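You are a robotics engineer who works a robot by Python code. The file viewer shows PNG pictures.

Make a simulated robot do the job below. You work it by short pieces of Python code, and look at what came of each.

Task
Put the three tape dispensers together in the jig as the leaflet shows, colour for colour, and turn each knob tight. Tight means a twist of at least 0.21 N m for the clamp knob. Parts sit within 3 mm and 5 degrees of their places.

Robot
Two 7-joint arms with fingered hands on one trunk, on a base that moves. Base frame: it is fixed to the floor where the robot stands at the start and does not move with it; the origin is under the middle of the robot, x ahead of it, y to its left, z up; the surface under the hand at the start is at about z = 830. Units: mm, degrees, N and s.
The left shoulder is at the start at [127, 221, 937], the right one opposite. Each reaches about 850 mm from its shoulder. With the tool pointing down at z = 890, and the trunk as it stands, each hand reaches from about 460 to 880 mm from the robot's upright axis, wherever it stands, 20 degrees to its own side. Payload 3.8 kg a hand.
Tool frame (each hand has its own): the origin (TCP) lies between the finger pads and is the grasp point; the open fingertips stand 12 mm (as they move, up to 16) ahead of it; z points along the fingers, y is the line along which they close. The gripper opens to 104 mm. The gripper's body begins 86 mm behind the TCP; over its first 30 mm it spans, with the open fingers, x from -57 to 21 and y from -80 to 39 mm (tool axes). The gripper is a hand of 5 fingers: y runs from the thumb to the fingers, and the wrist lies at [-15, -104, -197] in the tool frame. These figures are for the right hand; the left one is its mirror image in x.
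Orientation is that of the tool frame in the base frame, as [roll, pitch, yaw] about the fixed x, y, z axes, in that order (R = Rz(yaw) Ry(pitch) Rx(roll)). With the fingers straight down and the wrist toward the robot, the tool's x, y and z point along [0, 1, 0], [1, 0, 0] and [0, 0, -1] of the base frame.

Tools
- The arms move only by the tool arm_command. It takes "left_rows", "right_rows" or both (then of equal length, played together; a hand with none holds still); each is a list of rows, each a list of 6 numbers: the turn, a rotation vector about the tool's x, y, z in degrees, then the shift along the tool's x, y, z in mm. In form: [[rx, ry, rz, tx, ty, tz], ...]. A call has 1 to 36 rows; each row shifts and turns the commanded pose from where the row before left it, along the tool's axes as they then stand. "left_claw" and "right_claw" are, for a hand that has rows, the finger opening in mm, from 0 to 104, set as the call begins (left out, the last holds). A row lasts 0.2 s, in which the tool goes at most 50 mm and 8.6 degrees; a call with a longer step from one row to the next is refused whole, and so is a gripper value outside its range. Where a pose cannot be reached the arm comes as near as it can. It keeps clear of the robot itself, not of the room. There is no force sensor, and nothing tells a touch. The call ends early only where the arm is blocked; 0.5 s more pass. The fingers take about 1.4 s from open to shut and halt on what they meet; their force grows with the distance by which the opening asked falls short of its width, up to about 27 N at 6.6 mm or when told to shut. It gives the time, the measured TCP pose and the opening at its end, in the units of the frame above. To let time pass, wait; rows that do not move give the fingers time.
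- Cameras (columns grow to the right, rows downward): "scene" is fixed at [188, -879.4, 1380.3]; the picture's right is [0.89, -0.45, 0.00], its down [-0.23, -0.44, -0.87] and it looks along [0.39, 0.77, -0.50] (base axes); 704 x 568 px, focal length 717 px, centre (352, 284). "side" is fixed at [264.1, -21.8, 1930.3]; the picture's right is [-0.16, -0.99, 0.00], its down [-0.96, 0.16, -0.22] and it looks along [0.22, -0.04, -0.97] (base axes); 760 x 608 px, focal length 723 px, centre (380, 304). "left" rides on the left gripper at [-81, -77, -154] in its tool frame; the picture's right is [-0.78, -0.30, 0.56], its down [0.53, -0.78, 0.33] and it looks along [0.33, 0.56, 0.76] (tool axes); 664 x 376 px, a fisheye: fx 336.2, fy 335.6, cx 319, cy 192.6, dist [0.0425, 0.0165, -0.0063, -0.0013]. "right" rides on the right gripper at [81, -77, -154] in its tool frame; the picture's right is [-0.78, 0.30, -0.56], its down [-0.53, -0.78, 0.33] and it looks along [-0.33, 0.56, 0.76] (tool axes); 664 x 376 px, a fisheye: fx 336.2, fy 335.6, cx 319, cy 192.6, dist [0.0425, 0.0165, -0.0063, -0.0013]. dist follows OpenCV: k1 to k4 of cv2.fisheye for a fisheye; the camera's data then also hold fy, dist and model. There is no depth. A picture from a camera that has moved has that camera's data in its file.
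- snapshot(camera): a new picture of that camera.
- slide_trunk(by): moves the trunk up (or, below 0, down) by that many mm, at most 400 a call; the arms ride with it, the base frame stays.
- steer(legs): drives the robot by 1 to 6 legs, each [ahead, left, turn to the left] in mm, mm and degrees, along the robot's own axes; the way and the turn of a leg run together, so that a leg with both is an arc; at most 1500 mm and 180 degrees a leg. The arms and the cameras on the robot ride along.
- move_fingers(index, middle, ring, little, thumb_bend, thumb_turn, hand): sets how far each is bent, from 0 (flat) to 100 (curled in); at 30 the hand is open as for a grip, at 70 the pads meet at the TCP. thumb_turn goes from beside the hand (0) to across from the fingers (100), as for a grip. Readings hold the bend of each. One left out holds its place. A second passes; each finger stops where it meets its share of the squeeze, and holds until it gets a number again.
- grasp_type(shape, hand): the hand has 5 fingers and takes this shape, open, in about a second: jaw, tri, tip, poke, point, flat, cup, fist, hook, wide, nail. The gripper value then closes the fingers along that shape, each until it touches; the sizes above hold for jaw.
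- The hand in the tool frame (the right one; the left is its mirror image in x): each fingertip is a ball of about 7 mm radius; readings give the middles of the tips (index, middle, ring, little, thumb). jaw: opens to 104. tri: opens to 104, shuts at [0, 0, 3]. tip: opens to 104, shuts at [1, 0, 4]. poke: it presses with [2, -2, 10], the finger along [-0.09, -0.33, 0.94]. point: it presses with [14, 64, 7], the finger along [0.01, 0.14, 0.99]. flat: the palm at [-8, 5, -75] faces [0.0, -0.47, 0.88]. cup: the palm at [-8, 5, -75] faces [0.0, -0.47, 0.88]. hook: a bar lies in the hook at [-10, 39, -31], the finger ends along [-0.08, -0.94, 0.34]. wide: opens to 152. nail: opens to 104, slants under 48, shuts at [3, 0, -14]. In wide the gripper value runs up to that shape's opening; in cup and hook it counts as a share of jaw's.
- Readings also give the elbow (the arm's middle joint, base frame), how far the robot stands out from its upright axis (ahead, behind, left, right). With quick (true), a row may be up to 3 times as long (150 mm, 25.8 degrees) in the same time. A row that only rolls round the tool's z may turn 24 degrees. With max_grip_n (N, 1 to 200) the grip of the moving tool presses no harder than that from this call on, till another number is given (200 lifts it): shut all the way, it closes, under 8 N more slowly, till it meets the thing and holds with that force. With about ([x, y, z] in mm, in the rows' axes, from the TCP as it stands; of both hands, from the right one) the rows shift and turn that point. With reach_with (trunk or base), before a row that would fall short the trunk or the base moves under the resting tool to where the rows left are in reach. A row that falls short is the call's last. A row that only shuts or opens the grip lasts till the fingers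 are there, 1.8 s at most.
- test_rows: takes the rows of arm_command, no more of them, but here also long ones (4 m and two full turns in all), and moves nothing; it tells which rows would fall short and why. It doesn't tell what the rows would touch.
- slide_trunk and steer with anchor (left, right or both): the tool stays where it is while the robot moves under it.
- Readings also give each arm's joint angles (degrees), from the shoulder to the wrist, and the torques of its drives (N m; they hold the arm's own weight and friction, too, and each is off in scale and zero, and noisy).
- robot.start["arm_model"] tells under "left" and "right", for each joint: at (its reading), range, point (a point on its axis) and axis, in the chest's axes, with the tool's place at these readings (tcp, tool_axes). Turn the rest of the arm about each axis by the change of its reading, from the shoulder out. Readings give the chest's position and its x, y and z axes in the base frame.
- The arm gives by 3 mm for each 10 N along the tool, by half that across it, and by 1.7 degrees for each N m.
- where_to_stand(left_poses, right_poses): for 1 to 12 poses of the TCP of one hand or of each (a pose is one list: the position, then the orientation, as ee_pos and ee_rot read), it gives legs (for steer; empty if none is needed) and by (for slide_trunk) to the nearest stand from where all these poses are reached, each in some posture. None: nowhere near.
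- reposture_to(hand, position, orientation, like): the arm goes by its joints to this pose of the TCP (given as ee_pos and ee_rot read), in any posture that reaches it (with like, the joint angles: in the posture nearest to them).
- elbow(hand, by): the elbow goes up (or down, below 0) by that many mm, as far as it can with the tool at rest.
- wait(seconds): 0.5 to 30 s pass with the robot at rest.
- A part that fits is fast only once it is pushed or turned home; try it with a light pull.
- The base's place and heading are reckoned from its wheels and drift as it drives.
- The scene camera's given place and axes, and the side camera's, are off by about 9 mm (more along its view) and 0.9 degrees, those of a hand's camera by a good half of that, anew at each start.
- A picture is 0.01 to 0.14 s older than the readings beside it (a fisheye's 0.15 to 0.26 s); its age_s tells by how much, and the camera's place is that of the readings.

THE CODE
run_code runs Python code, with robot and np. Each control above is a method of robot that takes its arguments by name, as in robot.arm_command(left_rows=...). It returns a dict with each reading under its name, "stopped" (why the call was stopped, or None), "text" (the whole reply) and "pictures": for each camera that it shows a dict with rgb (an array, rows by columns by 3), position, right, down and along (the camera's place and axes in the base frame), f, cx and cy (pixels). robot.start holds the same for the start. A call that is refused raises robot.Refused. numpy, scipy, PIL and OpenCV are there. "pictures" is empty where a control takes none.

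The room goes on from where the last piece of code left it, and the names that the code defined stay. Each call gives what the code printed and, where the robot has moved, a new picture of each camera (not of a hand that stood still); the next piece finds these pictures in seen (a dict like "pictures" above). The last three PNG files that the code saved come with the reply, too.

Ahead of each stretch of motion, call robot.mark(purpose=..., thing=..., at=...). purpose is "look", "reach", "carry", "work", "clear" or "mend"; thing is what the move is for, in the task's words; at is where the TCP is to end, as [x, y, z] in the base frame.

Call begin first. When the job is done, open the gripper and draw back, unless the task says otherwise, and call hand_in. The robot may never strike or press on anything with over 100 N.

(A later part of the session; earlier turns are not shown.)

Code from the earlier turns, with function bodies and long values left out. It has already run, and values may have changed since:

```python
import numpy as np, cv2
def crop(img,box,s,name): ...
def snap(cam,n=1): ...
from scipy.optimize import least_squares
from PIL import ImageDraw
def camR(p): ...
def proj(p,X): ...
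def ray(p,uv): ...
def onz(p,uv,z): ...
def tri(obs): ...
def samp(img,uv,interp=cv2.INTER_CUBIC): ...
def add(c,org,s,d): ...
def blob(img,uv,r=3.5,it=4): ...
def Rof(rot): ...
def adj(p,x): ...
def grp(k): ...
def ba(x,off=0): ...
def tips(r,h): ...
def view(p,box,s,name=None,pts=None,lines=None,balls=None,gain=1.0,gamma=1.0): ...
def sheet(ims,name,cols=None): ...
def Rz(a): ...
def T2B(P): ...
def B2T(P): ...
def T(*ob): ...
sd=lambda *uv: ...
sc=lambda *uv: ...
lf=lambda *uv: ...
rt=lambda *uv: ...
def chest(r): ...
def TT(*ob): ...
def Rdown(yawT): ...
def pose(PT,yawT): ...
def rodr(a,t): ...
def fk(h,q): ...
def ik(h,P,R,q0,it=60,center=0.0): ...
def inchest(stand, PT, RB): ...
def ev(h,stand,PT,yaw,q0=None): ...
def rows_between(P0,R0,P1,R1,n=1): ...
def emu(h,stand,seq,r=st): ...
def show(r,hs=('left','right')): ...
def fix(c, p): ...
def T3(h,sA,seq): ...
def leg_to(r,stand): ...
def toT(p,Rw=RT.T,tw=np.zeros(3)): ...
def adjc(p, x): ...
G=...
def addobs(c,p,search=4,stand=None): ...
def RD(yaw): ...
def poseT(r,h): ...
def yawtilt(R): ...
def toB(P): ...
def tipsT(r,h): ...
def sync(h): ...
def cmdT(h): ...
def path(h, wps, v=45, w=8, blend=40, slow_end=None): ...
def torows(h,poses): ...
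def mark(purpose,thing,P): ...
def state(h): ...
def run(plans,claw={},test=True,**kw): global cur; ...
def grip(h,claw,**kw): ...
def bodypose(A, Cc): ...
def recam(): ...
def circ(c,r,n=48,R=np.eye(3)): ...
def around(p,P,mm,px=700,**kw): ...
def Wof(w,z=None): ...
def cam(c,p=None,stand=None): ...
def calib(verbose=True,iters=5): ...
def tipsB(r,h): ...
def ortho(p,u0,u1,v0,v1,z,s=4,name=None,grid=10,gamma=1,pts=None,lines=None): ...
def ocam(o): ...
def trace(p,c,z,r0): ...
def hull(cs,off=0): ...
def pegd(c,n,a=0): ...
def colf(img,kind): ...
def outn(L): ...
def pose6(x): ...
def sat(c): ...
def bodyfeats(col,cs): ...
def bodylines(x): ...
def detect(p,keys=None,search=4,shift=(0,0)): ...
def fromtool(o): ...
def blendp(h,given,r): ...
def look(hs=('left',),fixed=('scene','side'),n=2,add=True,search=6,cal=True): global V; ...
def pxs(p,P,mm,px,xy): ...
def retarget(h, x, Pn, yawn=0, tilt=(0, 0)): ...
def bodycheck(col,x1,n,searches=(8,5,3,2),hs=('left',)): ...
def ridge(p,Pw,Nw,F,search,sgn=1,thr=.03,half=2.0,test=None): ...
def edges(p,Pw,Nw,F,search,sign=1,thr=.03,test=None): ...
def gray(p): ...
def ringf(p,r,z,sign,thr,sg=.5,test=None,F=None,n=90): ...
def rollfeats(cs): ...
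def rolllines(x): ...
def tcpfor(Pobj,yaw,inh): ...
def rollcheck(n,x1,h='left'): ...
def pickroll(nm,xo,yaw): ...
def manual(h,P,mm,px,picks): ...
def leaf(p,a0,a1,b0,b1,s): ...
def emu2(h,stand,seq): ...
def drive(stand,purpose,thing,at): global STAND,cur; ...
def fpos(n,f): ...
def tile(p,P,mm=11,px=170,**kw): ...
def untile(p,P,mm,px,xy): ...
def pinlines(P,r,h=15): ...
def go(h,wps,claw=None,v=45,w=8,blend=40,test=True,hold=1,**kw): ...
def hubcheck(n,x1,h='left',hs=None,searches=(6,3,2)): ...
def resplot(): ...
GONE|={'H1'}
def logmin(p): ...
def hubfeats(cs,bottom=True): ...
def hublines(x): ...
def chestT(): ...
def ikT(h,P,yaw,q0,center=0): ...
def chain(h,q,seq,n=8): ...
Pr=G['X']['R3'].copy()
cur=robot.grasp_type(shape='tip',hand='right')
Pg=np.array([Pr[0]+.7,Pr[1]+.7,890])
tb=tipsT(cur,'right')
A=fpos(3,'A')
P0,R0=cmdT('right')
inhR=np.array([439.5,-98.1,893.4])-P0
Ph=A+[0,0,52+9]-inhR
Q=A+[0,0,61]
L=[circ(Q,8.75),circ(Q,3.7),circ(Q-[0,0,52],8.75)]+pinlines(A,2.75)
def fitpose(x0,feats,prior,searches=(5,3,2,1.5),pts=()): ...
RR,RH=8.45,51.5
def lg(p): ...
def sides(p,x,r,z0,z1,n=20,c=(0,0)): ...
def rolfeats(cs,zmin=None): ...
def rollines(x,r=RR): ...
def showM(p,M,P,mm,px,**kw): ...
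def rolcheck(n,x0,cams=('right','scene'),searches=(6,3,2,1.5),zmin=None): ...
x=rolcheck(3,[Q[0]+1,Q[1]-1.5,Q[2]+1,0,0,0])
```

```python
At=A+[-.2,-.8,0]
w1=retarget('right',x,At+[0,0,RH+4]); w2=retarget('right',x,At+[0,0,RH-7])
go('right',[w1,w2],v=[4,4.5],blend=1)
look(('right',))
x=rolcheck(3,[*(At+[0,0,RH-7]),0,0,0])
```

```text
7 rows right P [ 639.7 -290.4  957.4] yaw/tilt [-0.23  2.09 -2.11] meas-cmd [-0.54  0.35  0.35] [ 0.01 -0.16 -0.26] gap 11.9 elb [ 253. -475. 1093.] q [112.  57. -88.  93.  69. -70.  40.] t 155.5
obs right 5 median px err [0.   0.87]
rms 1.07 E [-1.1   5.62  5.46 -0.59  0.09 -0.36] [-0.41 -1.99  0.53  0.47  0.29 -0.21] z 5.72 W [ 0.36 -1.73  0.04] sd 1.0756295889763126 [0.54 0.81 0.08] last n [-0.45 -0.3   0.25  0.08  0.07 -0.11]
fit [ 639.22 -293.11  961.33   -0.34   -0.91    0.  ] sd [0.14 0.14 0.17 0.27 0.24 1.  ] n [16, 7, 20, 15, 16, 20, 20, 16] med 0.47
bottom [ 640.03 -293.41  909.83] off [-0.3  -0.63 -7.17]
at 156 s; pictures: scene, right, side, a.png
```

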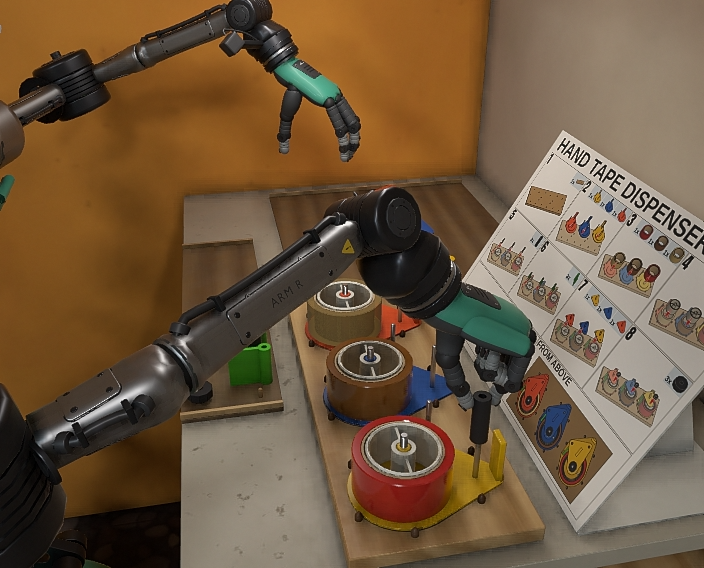

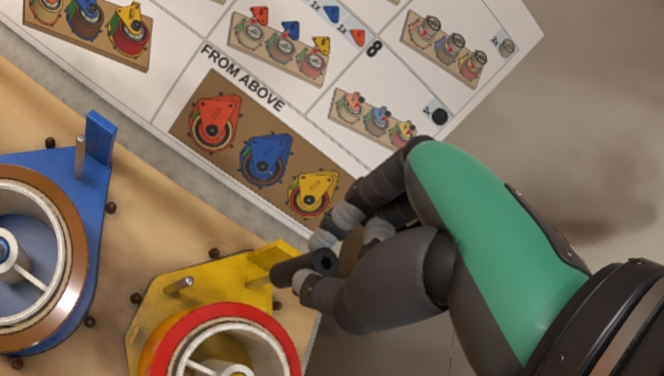

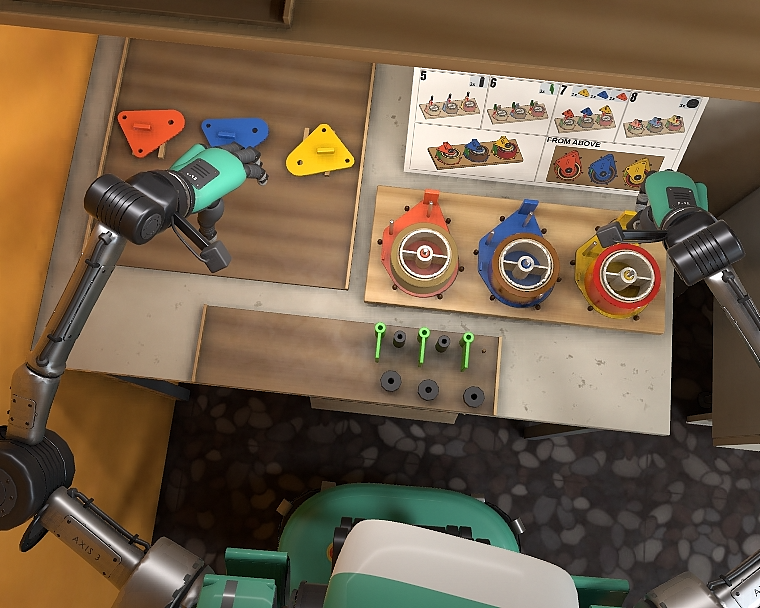

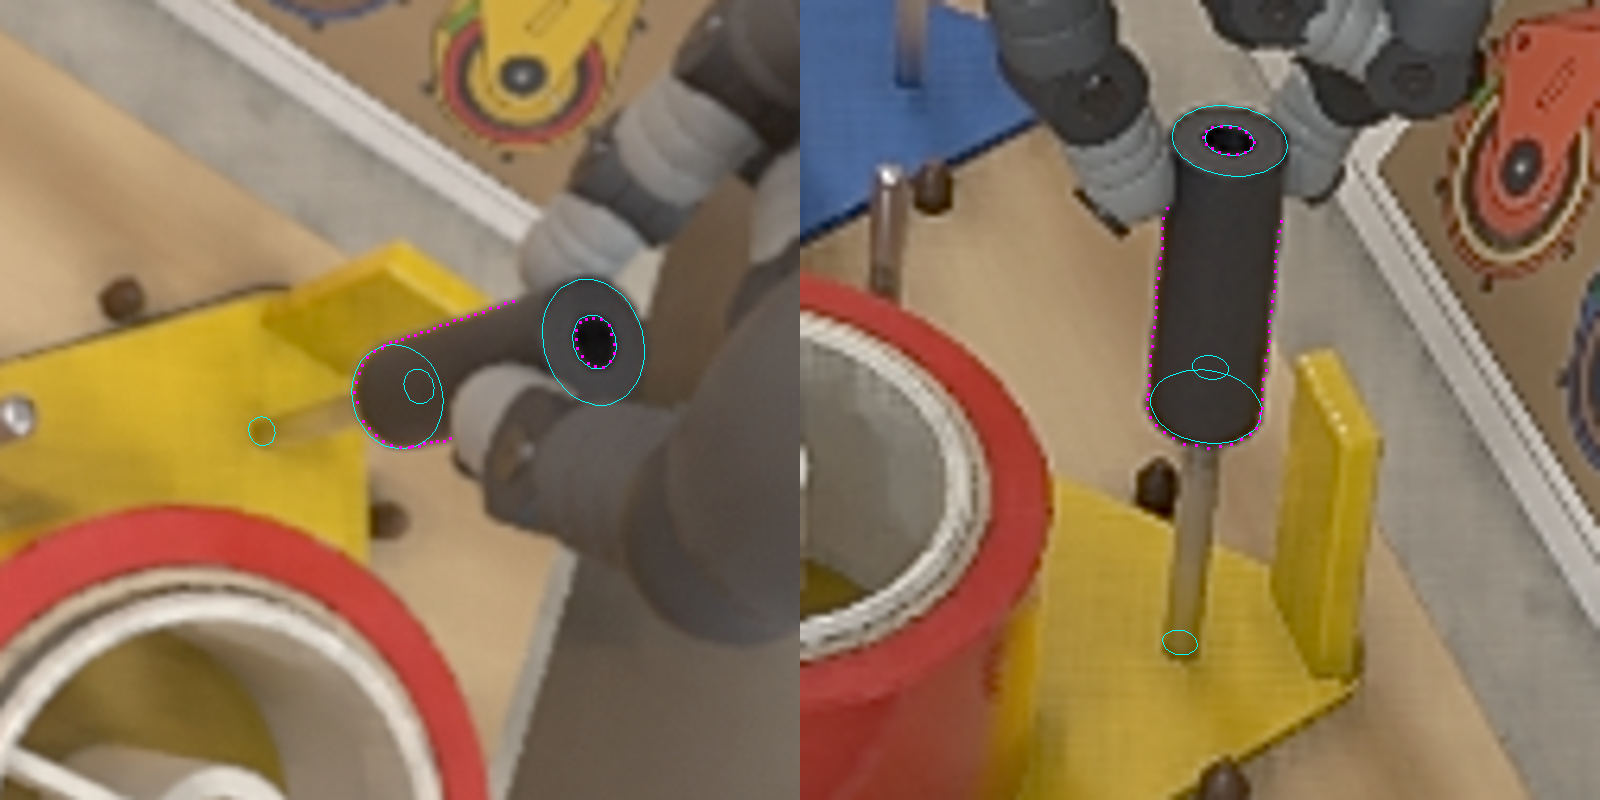

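```python
P0,R0=cmdT('right'); Pl=P0+[.7,0,923-x[2]]
go('right',[(Pl,R0)],v=14,hold=0)
mark('clear','roller',Pl+[0,0,45])
run({'right':[cmdT('right')]},{'right':32},False)
Pr=G['X']['R2'].copy(); print(Pr)
mark('reach','roller',[Pr[0],Pr[1],890])
go('right',[(Pl+[0,0,48],R0),([Pr[0]+5,Pr[1]-5,965],0),([Pr[0]+.7,Pr[1]+.7,912],0)],v=[30,48,25],blend=[25,30])
look(('right','left'))
L=[circ(Pr,8.45),circ(Pr,3.7),circ(Pr-[0,0,RH],8.45)]; tb=tipsT(cur,'right')
xs=np.array([*At[:2],860+RH,0,0,0])
sheet([around(V['right'],Pr,50,600,lines=L,balls=tb,gamma=.7),around(V['scene'],Pr,50,600,lines=L,balls=tb,gamma=.7),around(V['scene'],xs[:3]-[0,0,20],50,600,lines=rollines(xs),gamma=.7)],'a.png')
```

```text
4 rows right P [ 640.2 -289.8  919.5] yaw/tilt [-0.12  2.09 -2.11] meas-cmd [-0.74  0.8   0.77] [ 0.01 -0.16 -0.16] gap 9.9 elb [ 253. -476. 1078.] q [108.  58. -88.  94.  66. -66.  42.] t 156.8
1 rows right P [ 641.6 -290.1  920.2] yaw/tilt [-0.22  2.09 -2.11] meas-cmd [0.67 0.58 1.47] [ 0.01 -0.16 -0.26] gap 34.8 elb [ 253. -476. 1078.] q [108.  58. -88.  94.  66. -66.  42.] t 158.5
[439.35 -33.1  893.45]
13 rows right P [440.9 -31.5 910.9] yaw/tilt [-0.39 -0.1   0.1 ] meas-cmd [ 0.86  0.93 -1.08] [ 0.1   0.1  -0.39] gap 34.4 elb [ 332. -374. 1101.] q [113.  33. -91. 125.  62. -92.  94.] t 161.4
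obs right 11 median px err [-1.37  1.45]
obs left 12 median px err [ 0.5  -1.07]
rms 1.06 E [-1.06  5.68  5.55 -0.58  0.08 -0.36] [-0.36 -2.12  0.41  0.47  0.31 -0.21] z 5.81 W [ 0.25 -1.67  0.03] sd 1.0741431415726506 [0.53 0.79 0.07] last n [ 0.19  0.64  1.02 -0.03 -0.09  0.07]
at 161 s; pictures: scene, right, side, a.png
```

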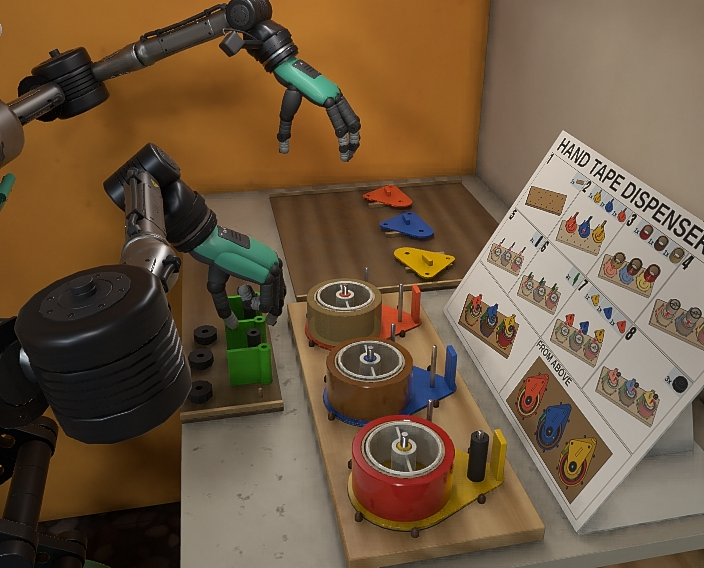

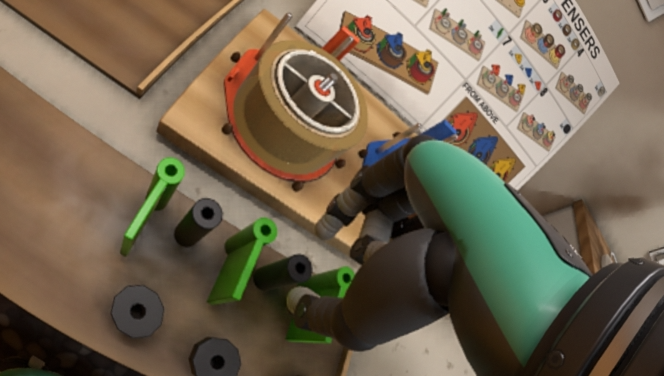

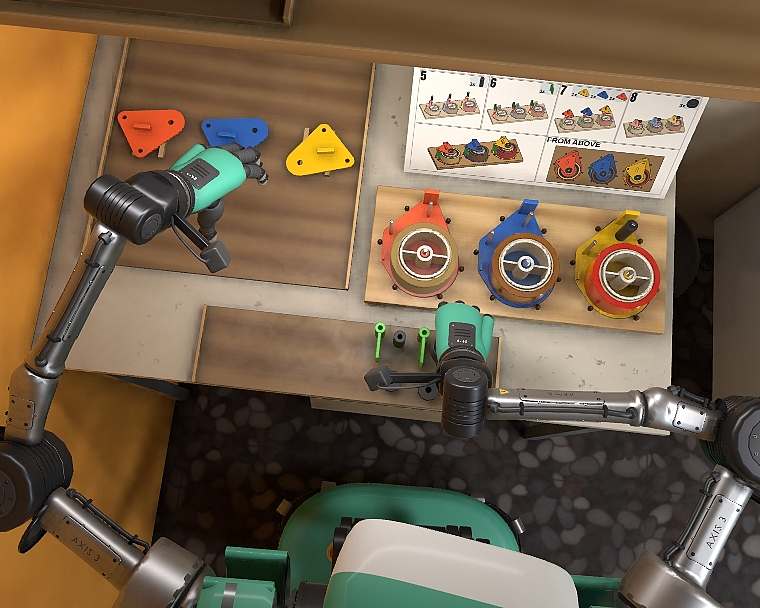

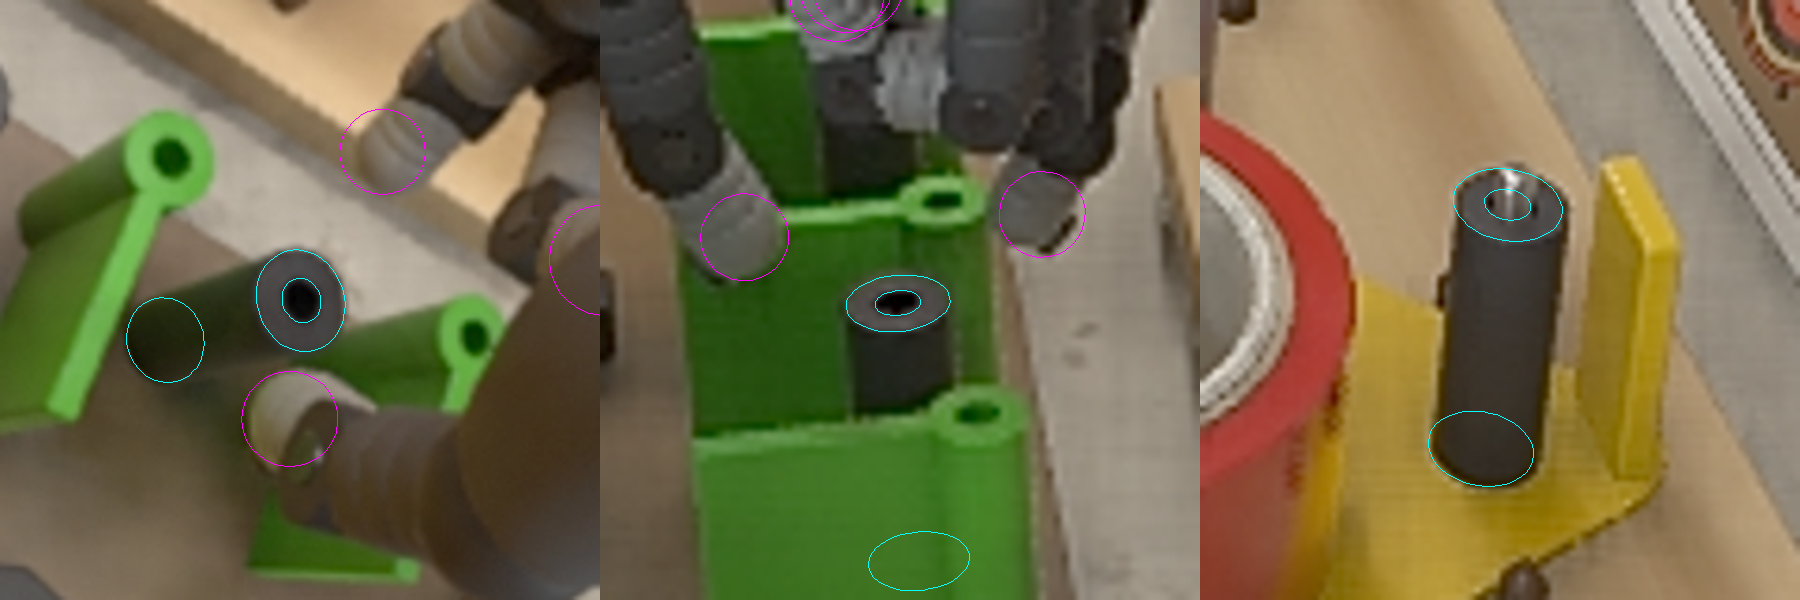

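```python
def pickroller(k,n,dxy=(.5,.9)):
    global Q
    Pr=G['X'][k].copy(); Pg=np.array([Pr[0]+dxy[0],Pr[1]+dxy[1],890])
    go('right',[(Pg,0)],v=14,hold=0); grip('right',10,max_grip_n=10); GONE.add(k)
    A=fpos(n,'A'); Ph=A+[0,0,RH+8]-(Pr-Pg)+[0,.8,0]
    mark('carry','roller',Ph-[0,0,55])
    go('right',[(Pg+[0,0,108],0),(Ph+[0,0,22],0),(Ph,0)],v=[35,45,18],blend=[35,15])
    look(('right','left')); Q=A+[0,0,RH+8]
    return rolcheck(n,[Q[0]+.5,Q[1]-.5,Q[2]+.5,1,1,0])
x=pickroller('R2',2)
```

```text
3 rows right P [439.1 -32.3 890. ] yaw/tilt [-0.3 -0.1  0.1] meas-cmd [-0.72 -0.04  0.01] [ 0.1  0.1 -0.3] gap 34.4 elb [ 328. -371. 1097.] q [112.  33. -93. 126.  59. -90.  96.] t 162.5
1 rows right P [438.  -32.2 890.3] yaw/tilt [-0.3 -0.1  0.1] meas-cmd [-1.77 -0.02  0.31] [ 0.1  0.1 -0.3] gap 15.8 elb [ 327. -378. 1099.] q [112.  33. -93. 126.  59. -90.  96.] t 164.0
tips [[0.8, 12.2, 2.4], [-8.6, -3.6, -51.6], [-24.4, -7.5, -60.9], [-36.2, -7.9, -66.3], [-0.2, -15.7, 1.6]] bend [66.0, 96.0, 99.0, 99.0, 64.0, 100.0]
12 rows right P [ 641.  -141.1  972.1] yaw/tilt [-0.3 -0.1  0.1] meas-cmd [-0.45 -0.97 -0.94] [ 0.1  0.1 -0.3] gap 9.3 elb [ 318. -395. 1109.] q [114.  37. -87.  88.  68. -77.  54.] t 166.9
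obs right 7 median px err [0.42 0.77]
obs left 11 median px err [ 0.47 -1.03]
rms 1.06 E [-1.08  5.66  5.58 -0.59  0.08 -0.36] [-0.27 -2.22  0.43  0.45  0.29 -0.21] z 5.79 W [ 0.26 -1.79  0.05] sd 1.0726720814494197 [0.52 0.77 0.07] last n [ 0.06  0.62  0.9  -0.03 -0.06  0.06]
fit [ 639.85 -145.73  975.99    4.72    1.72    0.  ] sd [0.14 0.15 0.19 0.3  0.26 1.  ] n [16, 8, 18, 14, 16, 20, 20, 16] med 0.46
bottom [ 638.3  -141.49  924.68] off [-2.67  0.33  7.68]
at 167 s; pictures: scene, right, side, a.png
```

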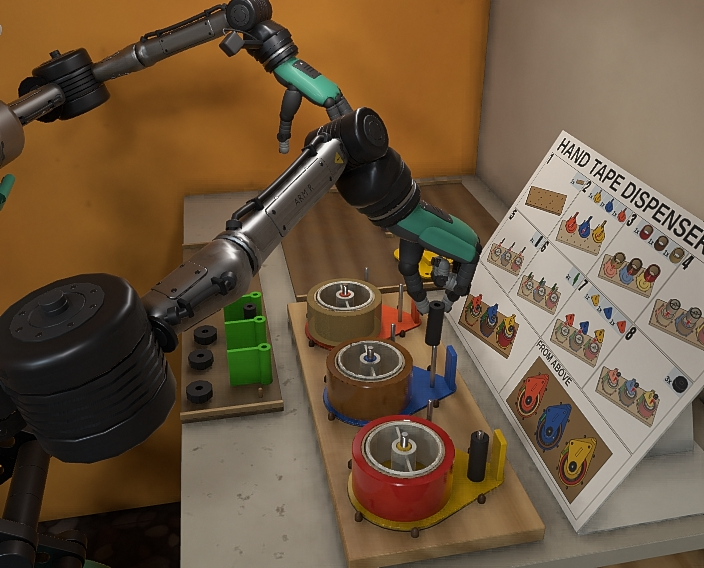

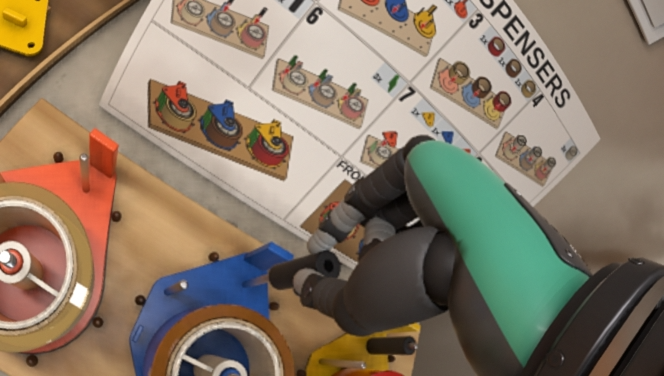

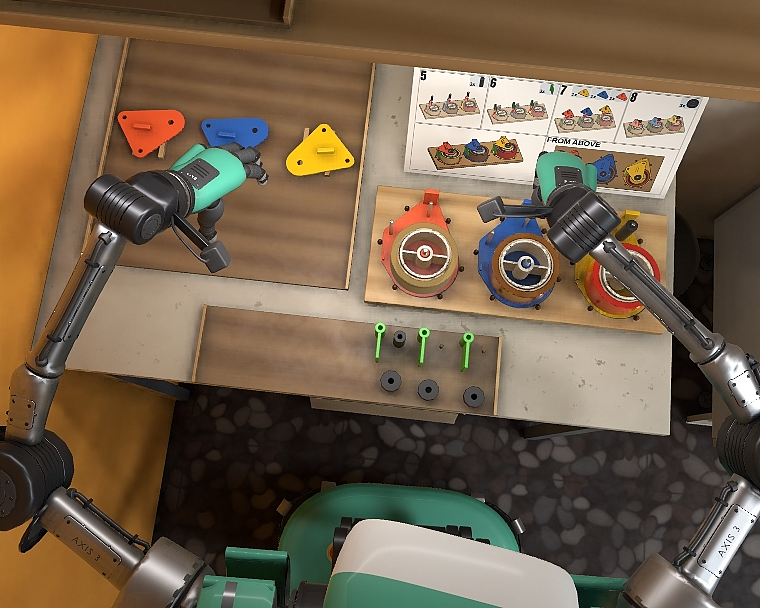

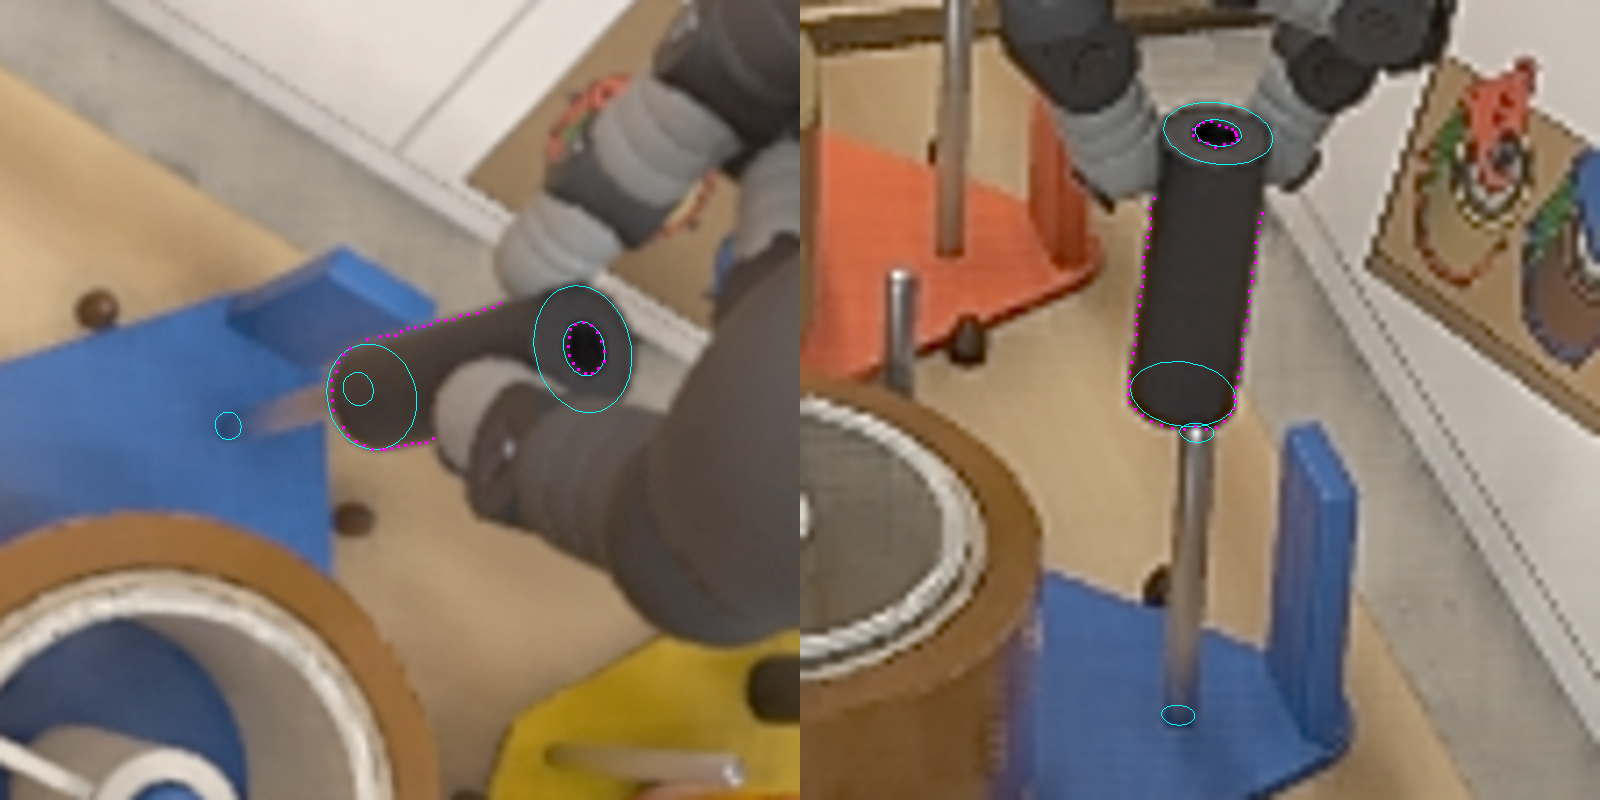

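```python
def startroller(n,x,d=(0,-.3,0)):
    global At
    At=fpos(n,'A')+d
    w1=retarget('right',x,At+[0,0,RH+4]); w2=retarget('right',x,At+[0,0,RH-7])
    go('right',[w1,w2],v=[4,4.5],w=4,blend=1)
    look(('right',))
    return rolcheck(n,[*(At+[0,0,RH-7]),0,0,0])
x=startroller(2,x)
```

```text
6 rows right P [ 643.1 -136.8  958.5] yaw/tilt [-0.24  1.87 -4.51] meas-cmd [ 0.34 -0.01  0.35] [ 0.22 -0.17 -0.32] gap 8.9 elb [ 323. -388. 1105.] q [114.  36. -89.  89.  63. -78.  56.] t 168.6
obs right 8 median px err [ 0.23 -0.5 ]
rms 1.06 E [-1.09  5.67  5.59 -0.59  0.08 -0.36] [-0.26 -2.24  0.47  0.44  0.28 -0.21] z 5.81 W [ 0.23 -1.92  0.06] sd 1.0701602406576798 [0.52 0.77 0.07] last n [ 0.07  0.15  0.07 -0.07 -0.06  0.02]
fit [ 642.8  -158.39  962.16   18.87    2.04    0.02] sd [0.14 0.19 0.14 0.31 0.4  1.  ] n [8, 8, 20, 16, 16, 20, 20, 16] med 0.32
bottom [ 640.99 -141.73  913.46] off [ 0.03  0.09 -3.54]
at 169 s; pictures: scene, right, side, a.png
```

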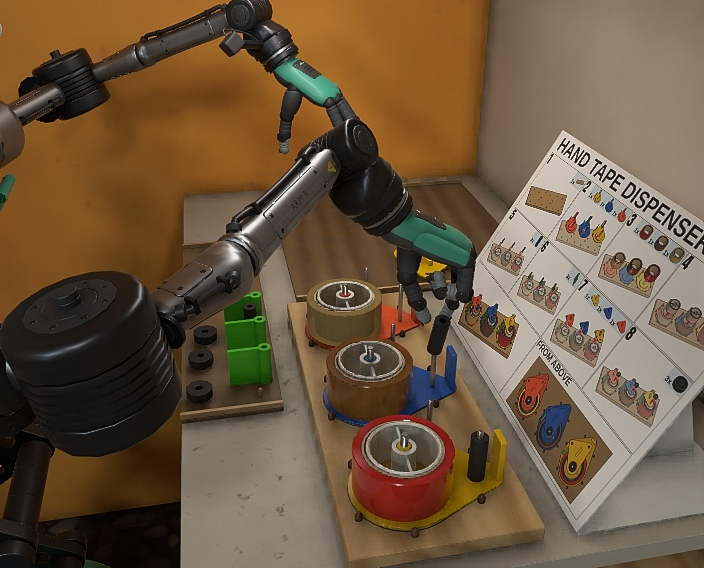

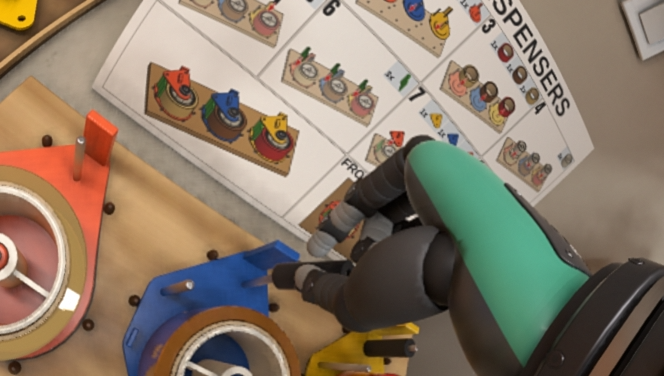

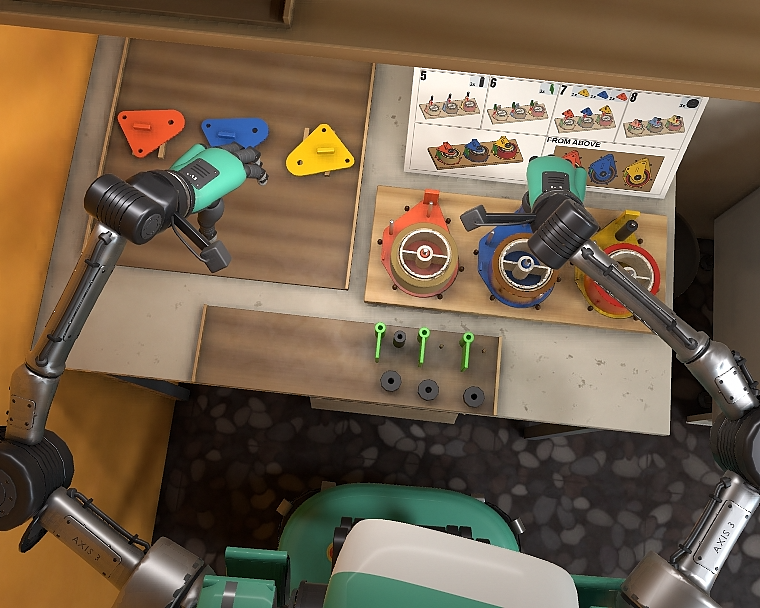

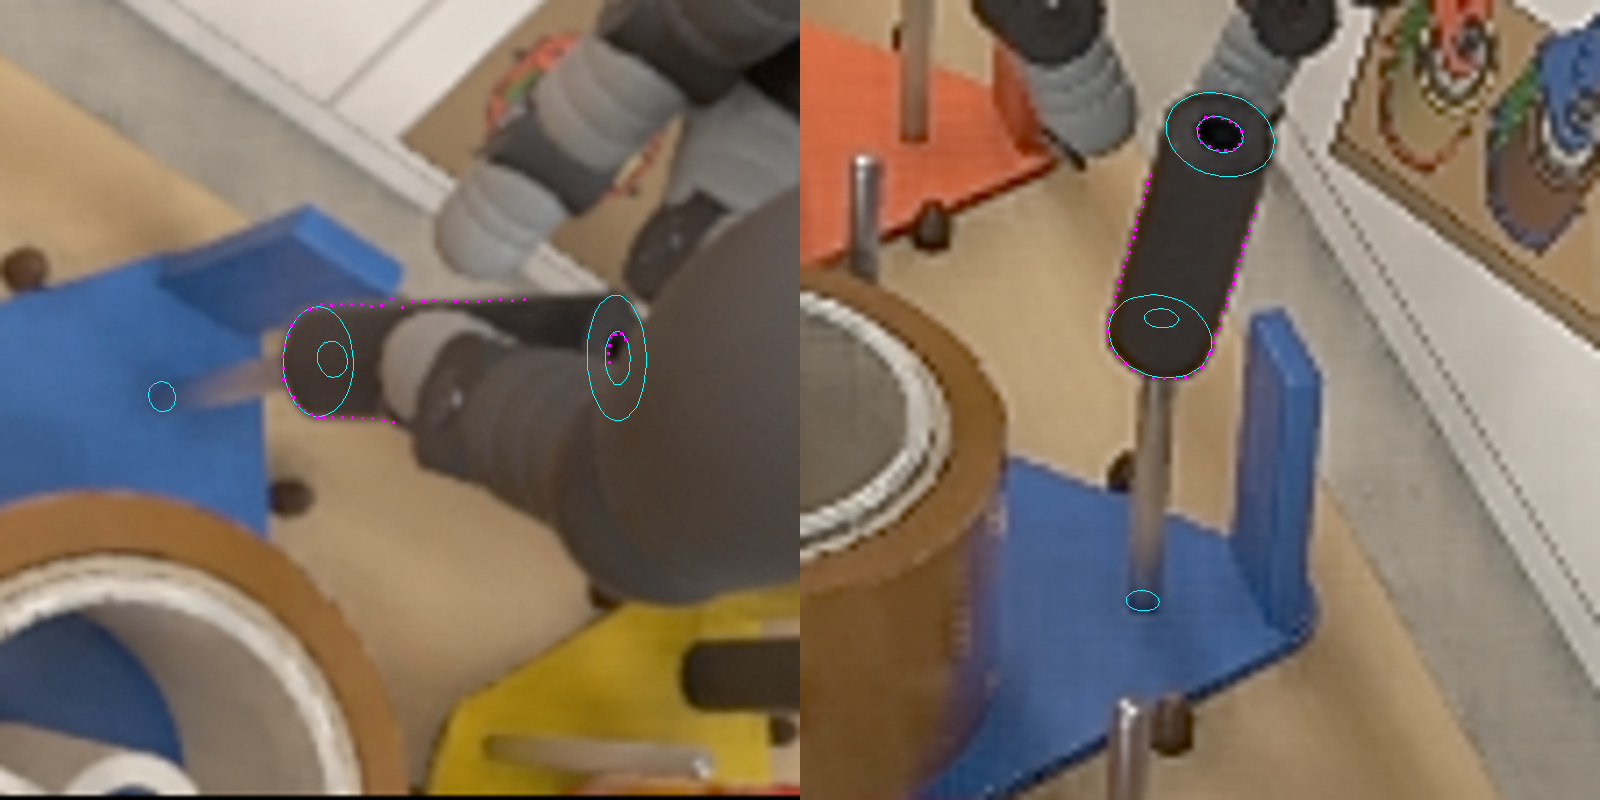

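```python
look(('right','left'),add=False)
x=rolcheck(2,x,searches=(3,2,1.5))
tb=tipsT(cur,'right'); print(tb.round(1), cmdT('right')[0])
ims=[tile(V[c_],tb[i],16,400,gamma=.6,lines=[circ(tb[i],.3,8)]) for i in (0,4) for c_ in ('right','scene','left')]
sheet(ims,'b.png',3)
```

```text
fit [ 642.88 -158.29  962.35   19.      1.78    0.02] sd [0.15 0.19 0.16 0.33 0.41 1.  ] n [6, 8, 20, 16, 16, 20, 20, 16] med 0.42
bottom [ 641.31 -141.53  913.68] off [ 0.34  0.29 -3.32]
[[ 655.  -136.1  954.7]
 [ 638.1 -141.3 1006.8]
 [ 633.3 -157.4 1017. ]
 [ 633.1 -168.3 1023.1]
 [ 630.4 -136.5  954.3]] [ 642.71 -136.77  958.17]
at 169 s; pictures: a.png, b.png
```

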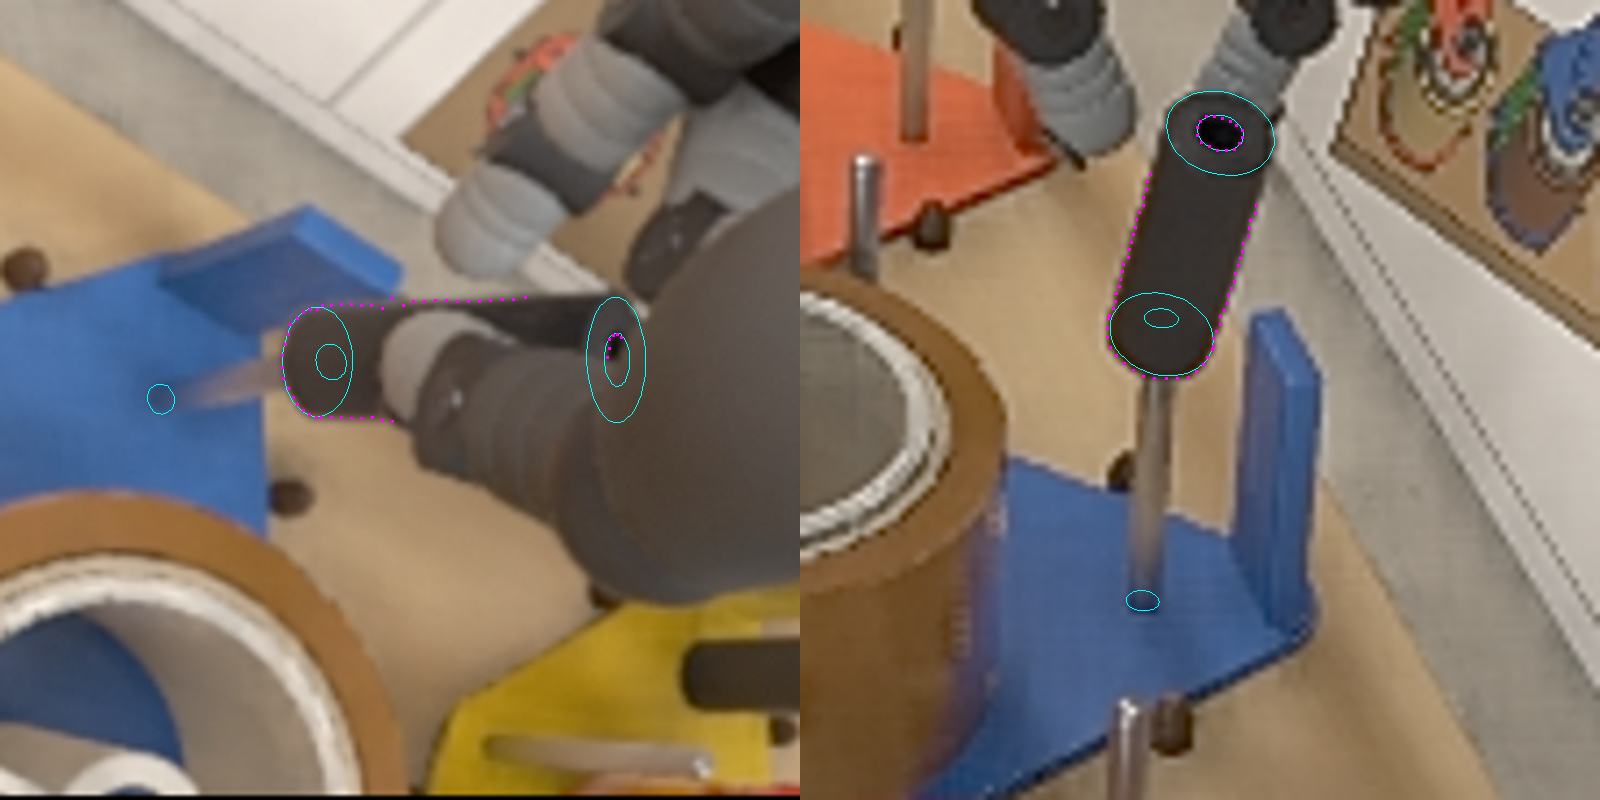

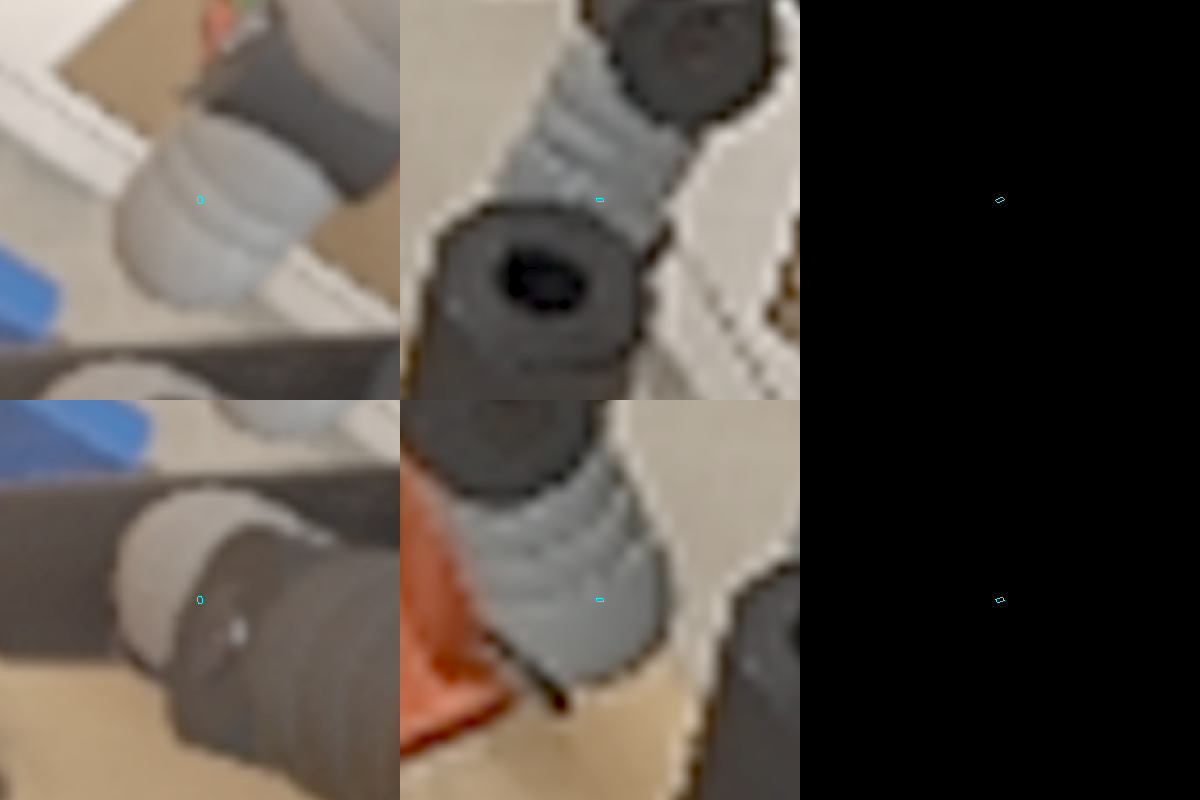

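```python
P0,R0=cmdT('right'); Po,Ro=pose6(x); Pp=Po+Ro@[0,0,-7]; print(Pp)
Pn=np.array([Pp[0]+1.2,Pp[1]-1.3,Pp[2]+3.6])
mark('mend','roller',Pn)
run({'right':[cmdT('right')]},{'right':34},False)
go('right',[(Pn,R0)],v=10,hold=1)
look(('right',),add=False)
tb=tipsT(cur,'right'); print(tb[[0,4]].round(1))
sheet([around(V[c_],Po-[0,0,20],50,800,lines=rollines(x),balls=tb[[0,4]],gamma=.7) for c_ in ('right','scene')],'a.png')
```

```text
[ 642.67 -156.01  955.73]
1 rows right P [ 643.  -136.7  958.7] yaw/tilt [-0.13  1.88 -4.4 ] meas-cmd [0.31 0.09 0.55] [ 0.32 -0.17 -0.22] gap 33.5 elb [ 323. -388. 1105.] q [114.  36. -89.  89.  63. -78.  56.] t 169.5
5 rows right P [ 643.9 -156.1  960.8] yaw/tilt [-0.24  1.77 -4.5 ] meas-cmd [0.07 1.24 1.48] [ 0.22 -0.07 -0.32] gap 33.6 elb [ 316. -396. 1102.] q [113.  38. -88.  90.  63. -78.  54.] t 170.8
[[ 667.6 -155.7  957.7]
 [ 619.5 -156.3  957.1]]
at 171 s; pictures: scene, right, side, a.png
```

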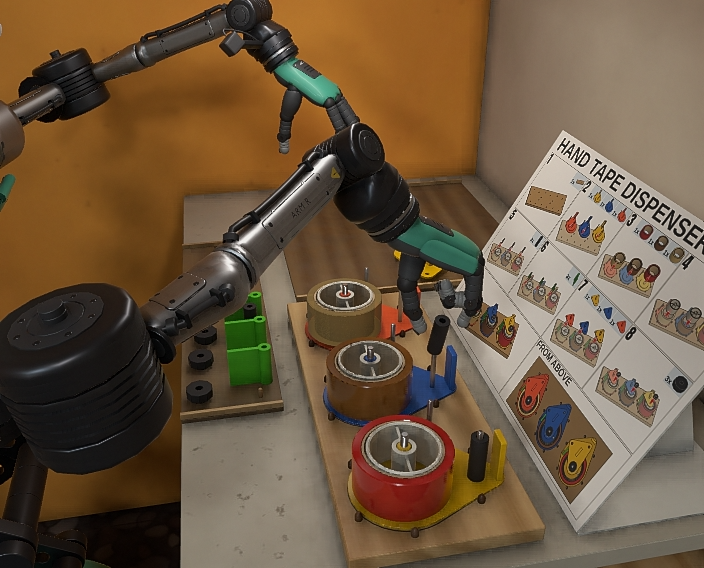

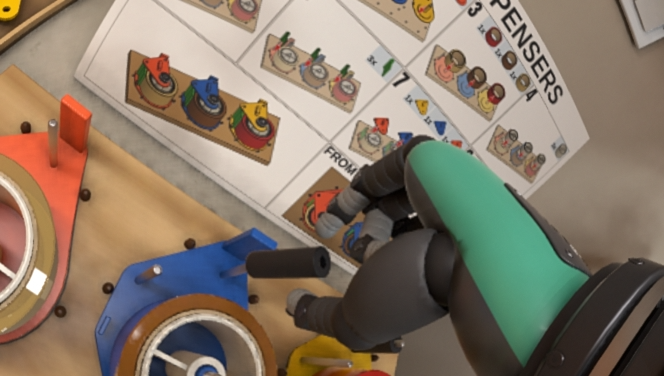

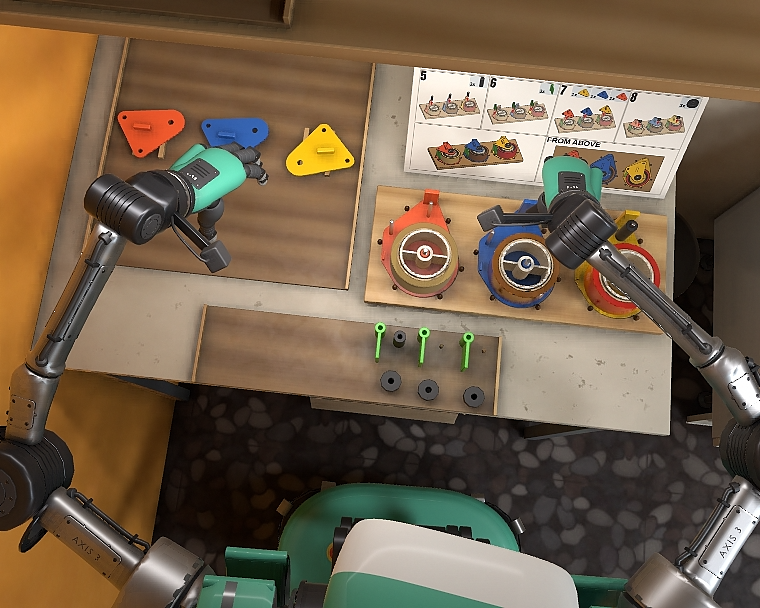

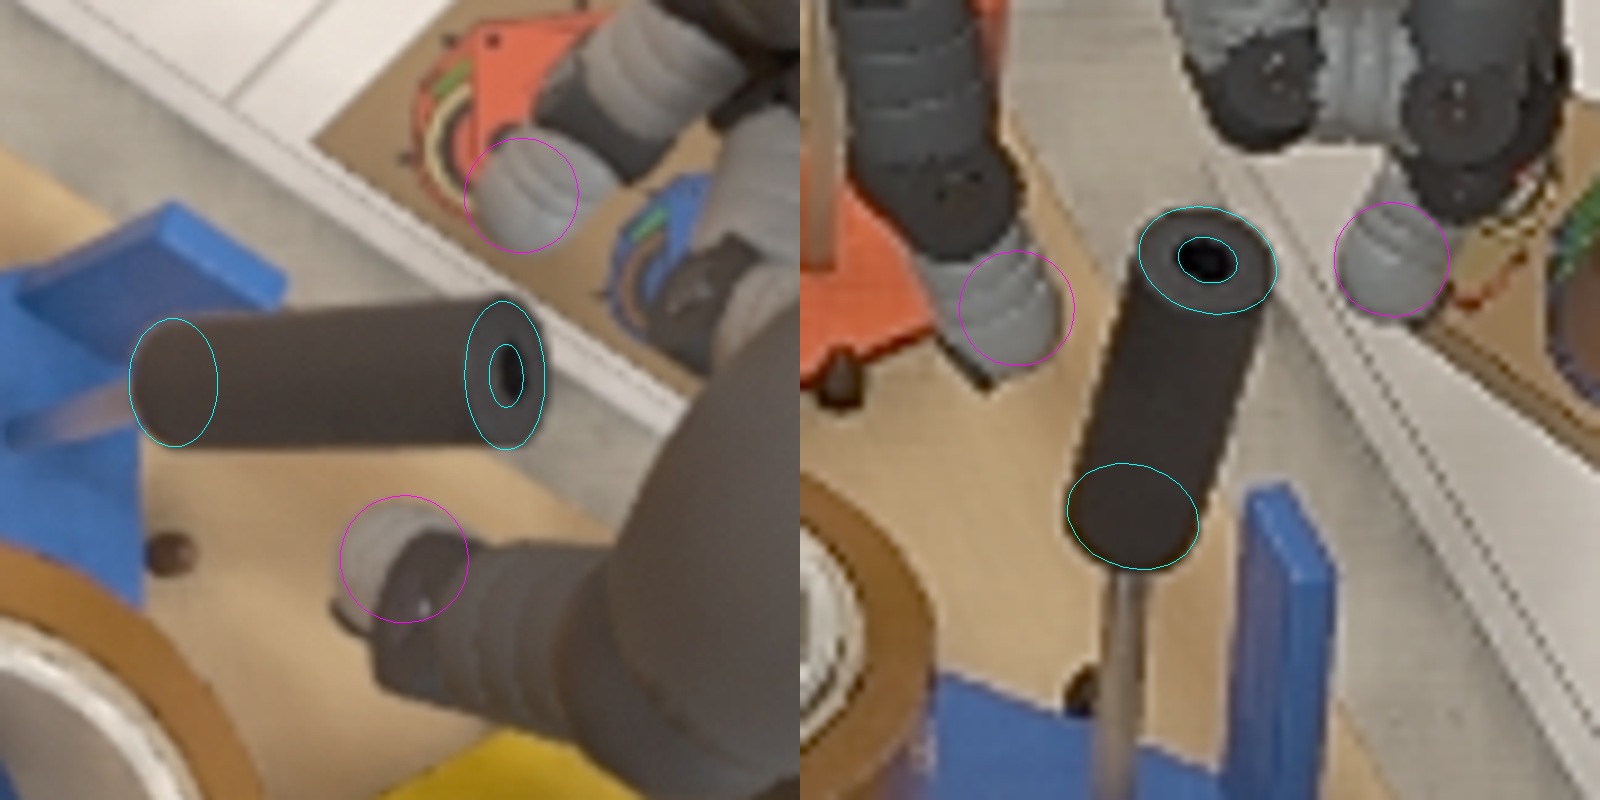

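```python
P0,R0=cmdT('right'); P1=P0+[0,-1.2,0]
run({'right':[(P1,R0)]},{},False)
grip('right',12,max_grip_n=3)
A=fpos(2,'A'); P2=P1+[A[0]-Pp[0],A[1]-Pp[1]+.3,-1.5]
go('right',[(P2,R0),(P2+[0,0,-5],R0)],v=[6,5],blend=2)
look(('right',),add=False)
x=rolcheck(2,[A[0],A[1],957,0,0,0],searches=(7,4,2,1.5))
```

```text
1 rows right P [ 644.5 -158.4  960.1] yaw/tilt [-0.24  1.77 -4.5 ] meas-cmd [0.63 0.11 0.78] [ 0.22 -0.07 -0.32] gap 33.6 elb [ 314. -400. 1104.] q [113.  38. -88.  90.  63. -77.  54.] t 171.4
1 rows right P [ 644.5 -158.4  960. ] yaw/tilt [-0.22  1.97 -4.51] meas-cmd [0.63 0.11 0.68] [ 0.22 -0.27 -0.31] gap 13.3 elb [ 314. -400. 1104.] q [113.  38. -88.  90.  63. -78.  54.] t 172.9
tips [[-0.5, 13.6, 3.8], [-9.5, -3.0, -51.6], [-25.1, -7.1, -59.1], [-37.1, -7.5, -65.0], [-0.1, -14.7, 3.4]] bend [64.0, 96.0, 98.0, 99.0, 65.0, 100.0]
6 rows right P [ 642.  -144.2  954.1] yaw/tilt [-0.14  1.78 -4.5 ] meas-cmd [-0.13 -0.22  1.28] [ 0.22 -0.07 -0.22] gap 10.4 elb [ 321. -392. 1108.] q [114.  37. -90.  90.  64. -77.  56.] t 174.6
fit [ 641.66 -138.6   955.89   -5.43    1.17   -0.  ] sd [0.15 0.17 0.17 0.26 0.26 1.  ] n [16, 14, 6, 14, 11, 20, 18, 16] med 0.42
bottom [ 640.61 -143.47  904.63] off [ -0.36  -1.65 -12.37]
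at 175 s; pictures: scene, right, side, a.png
```

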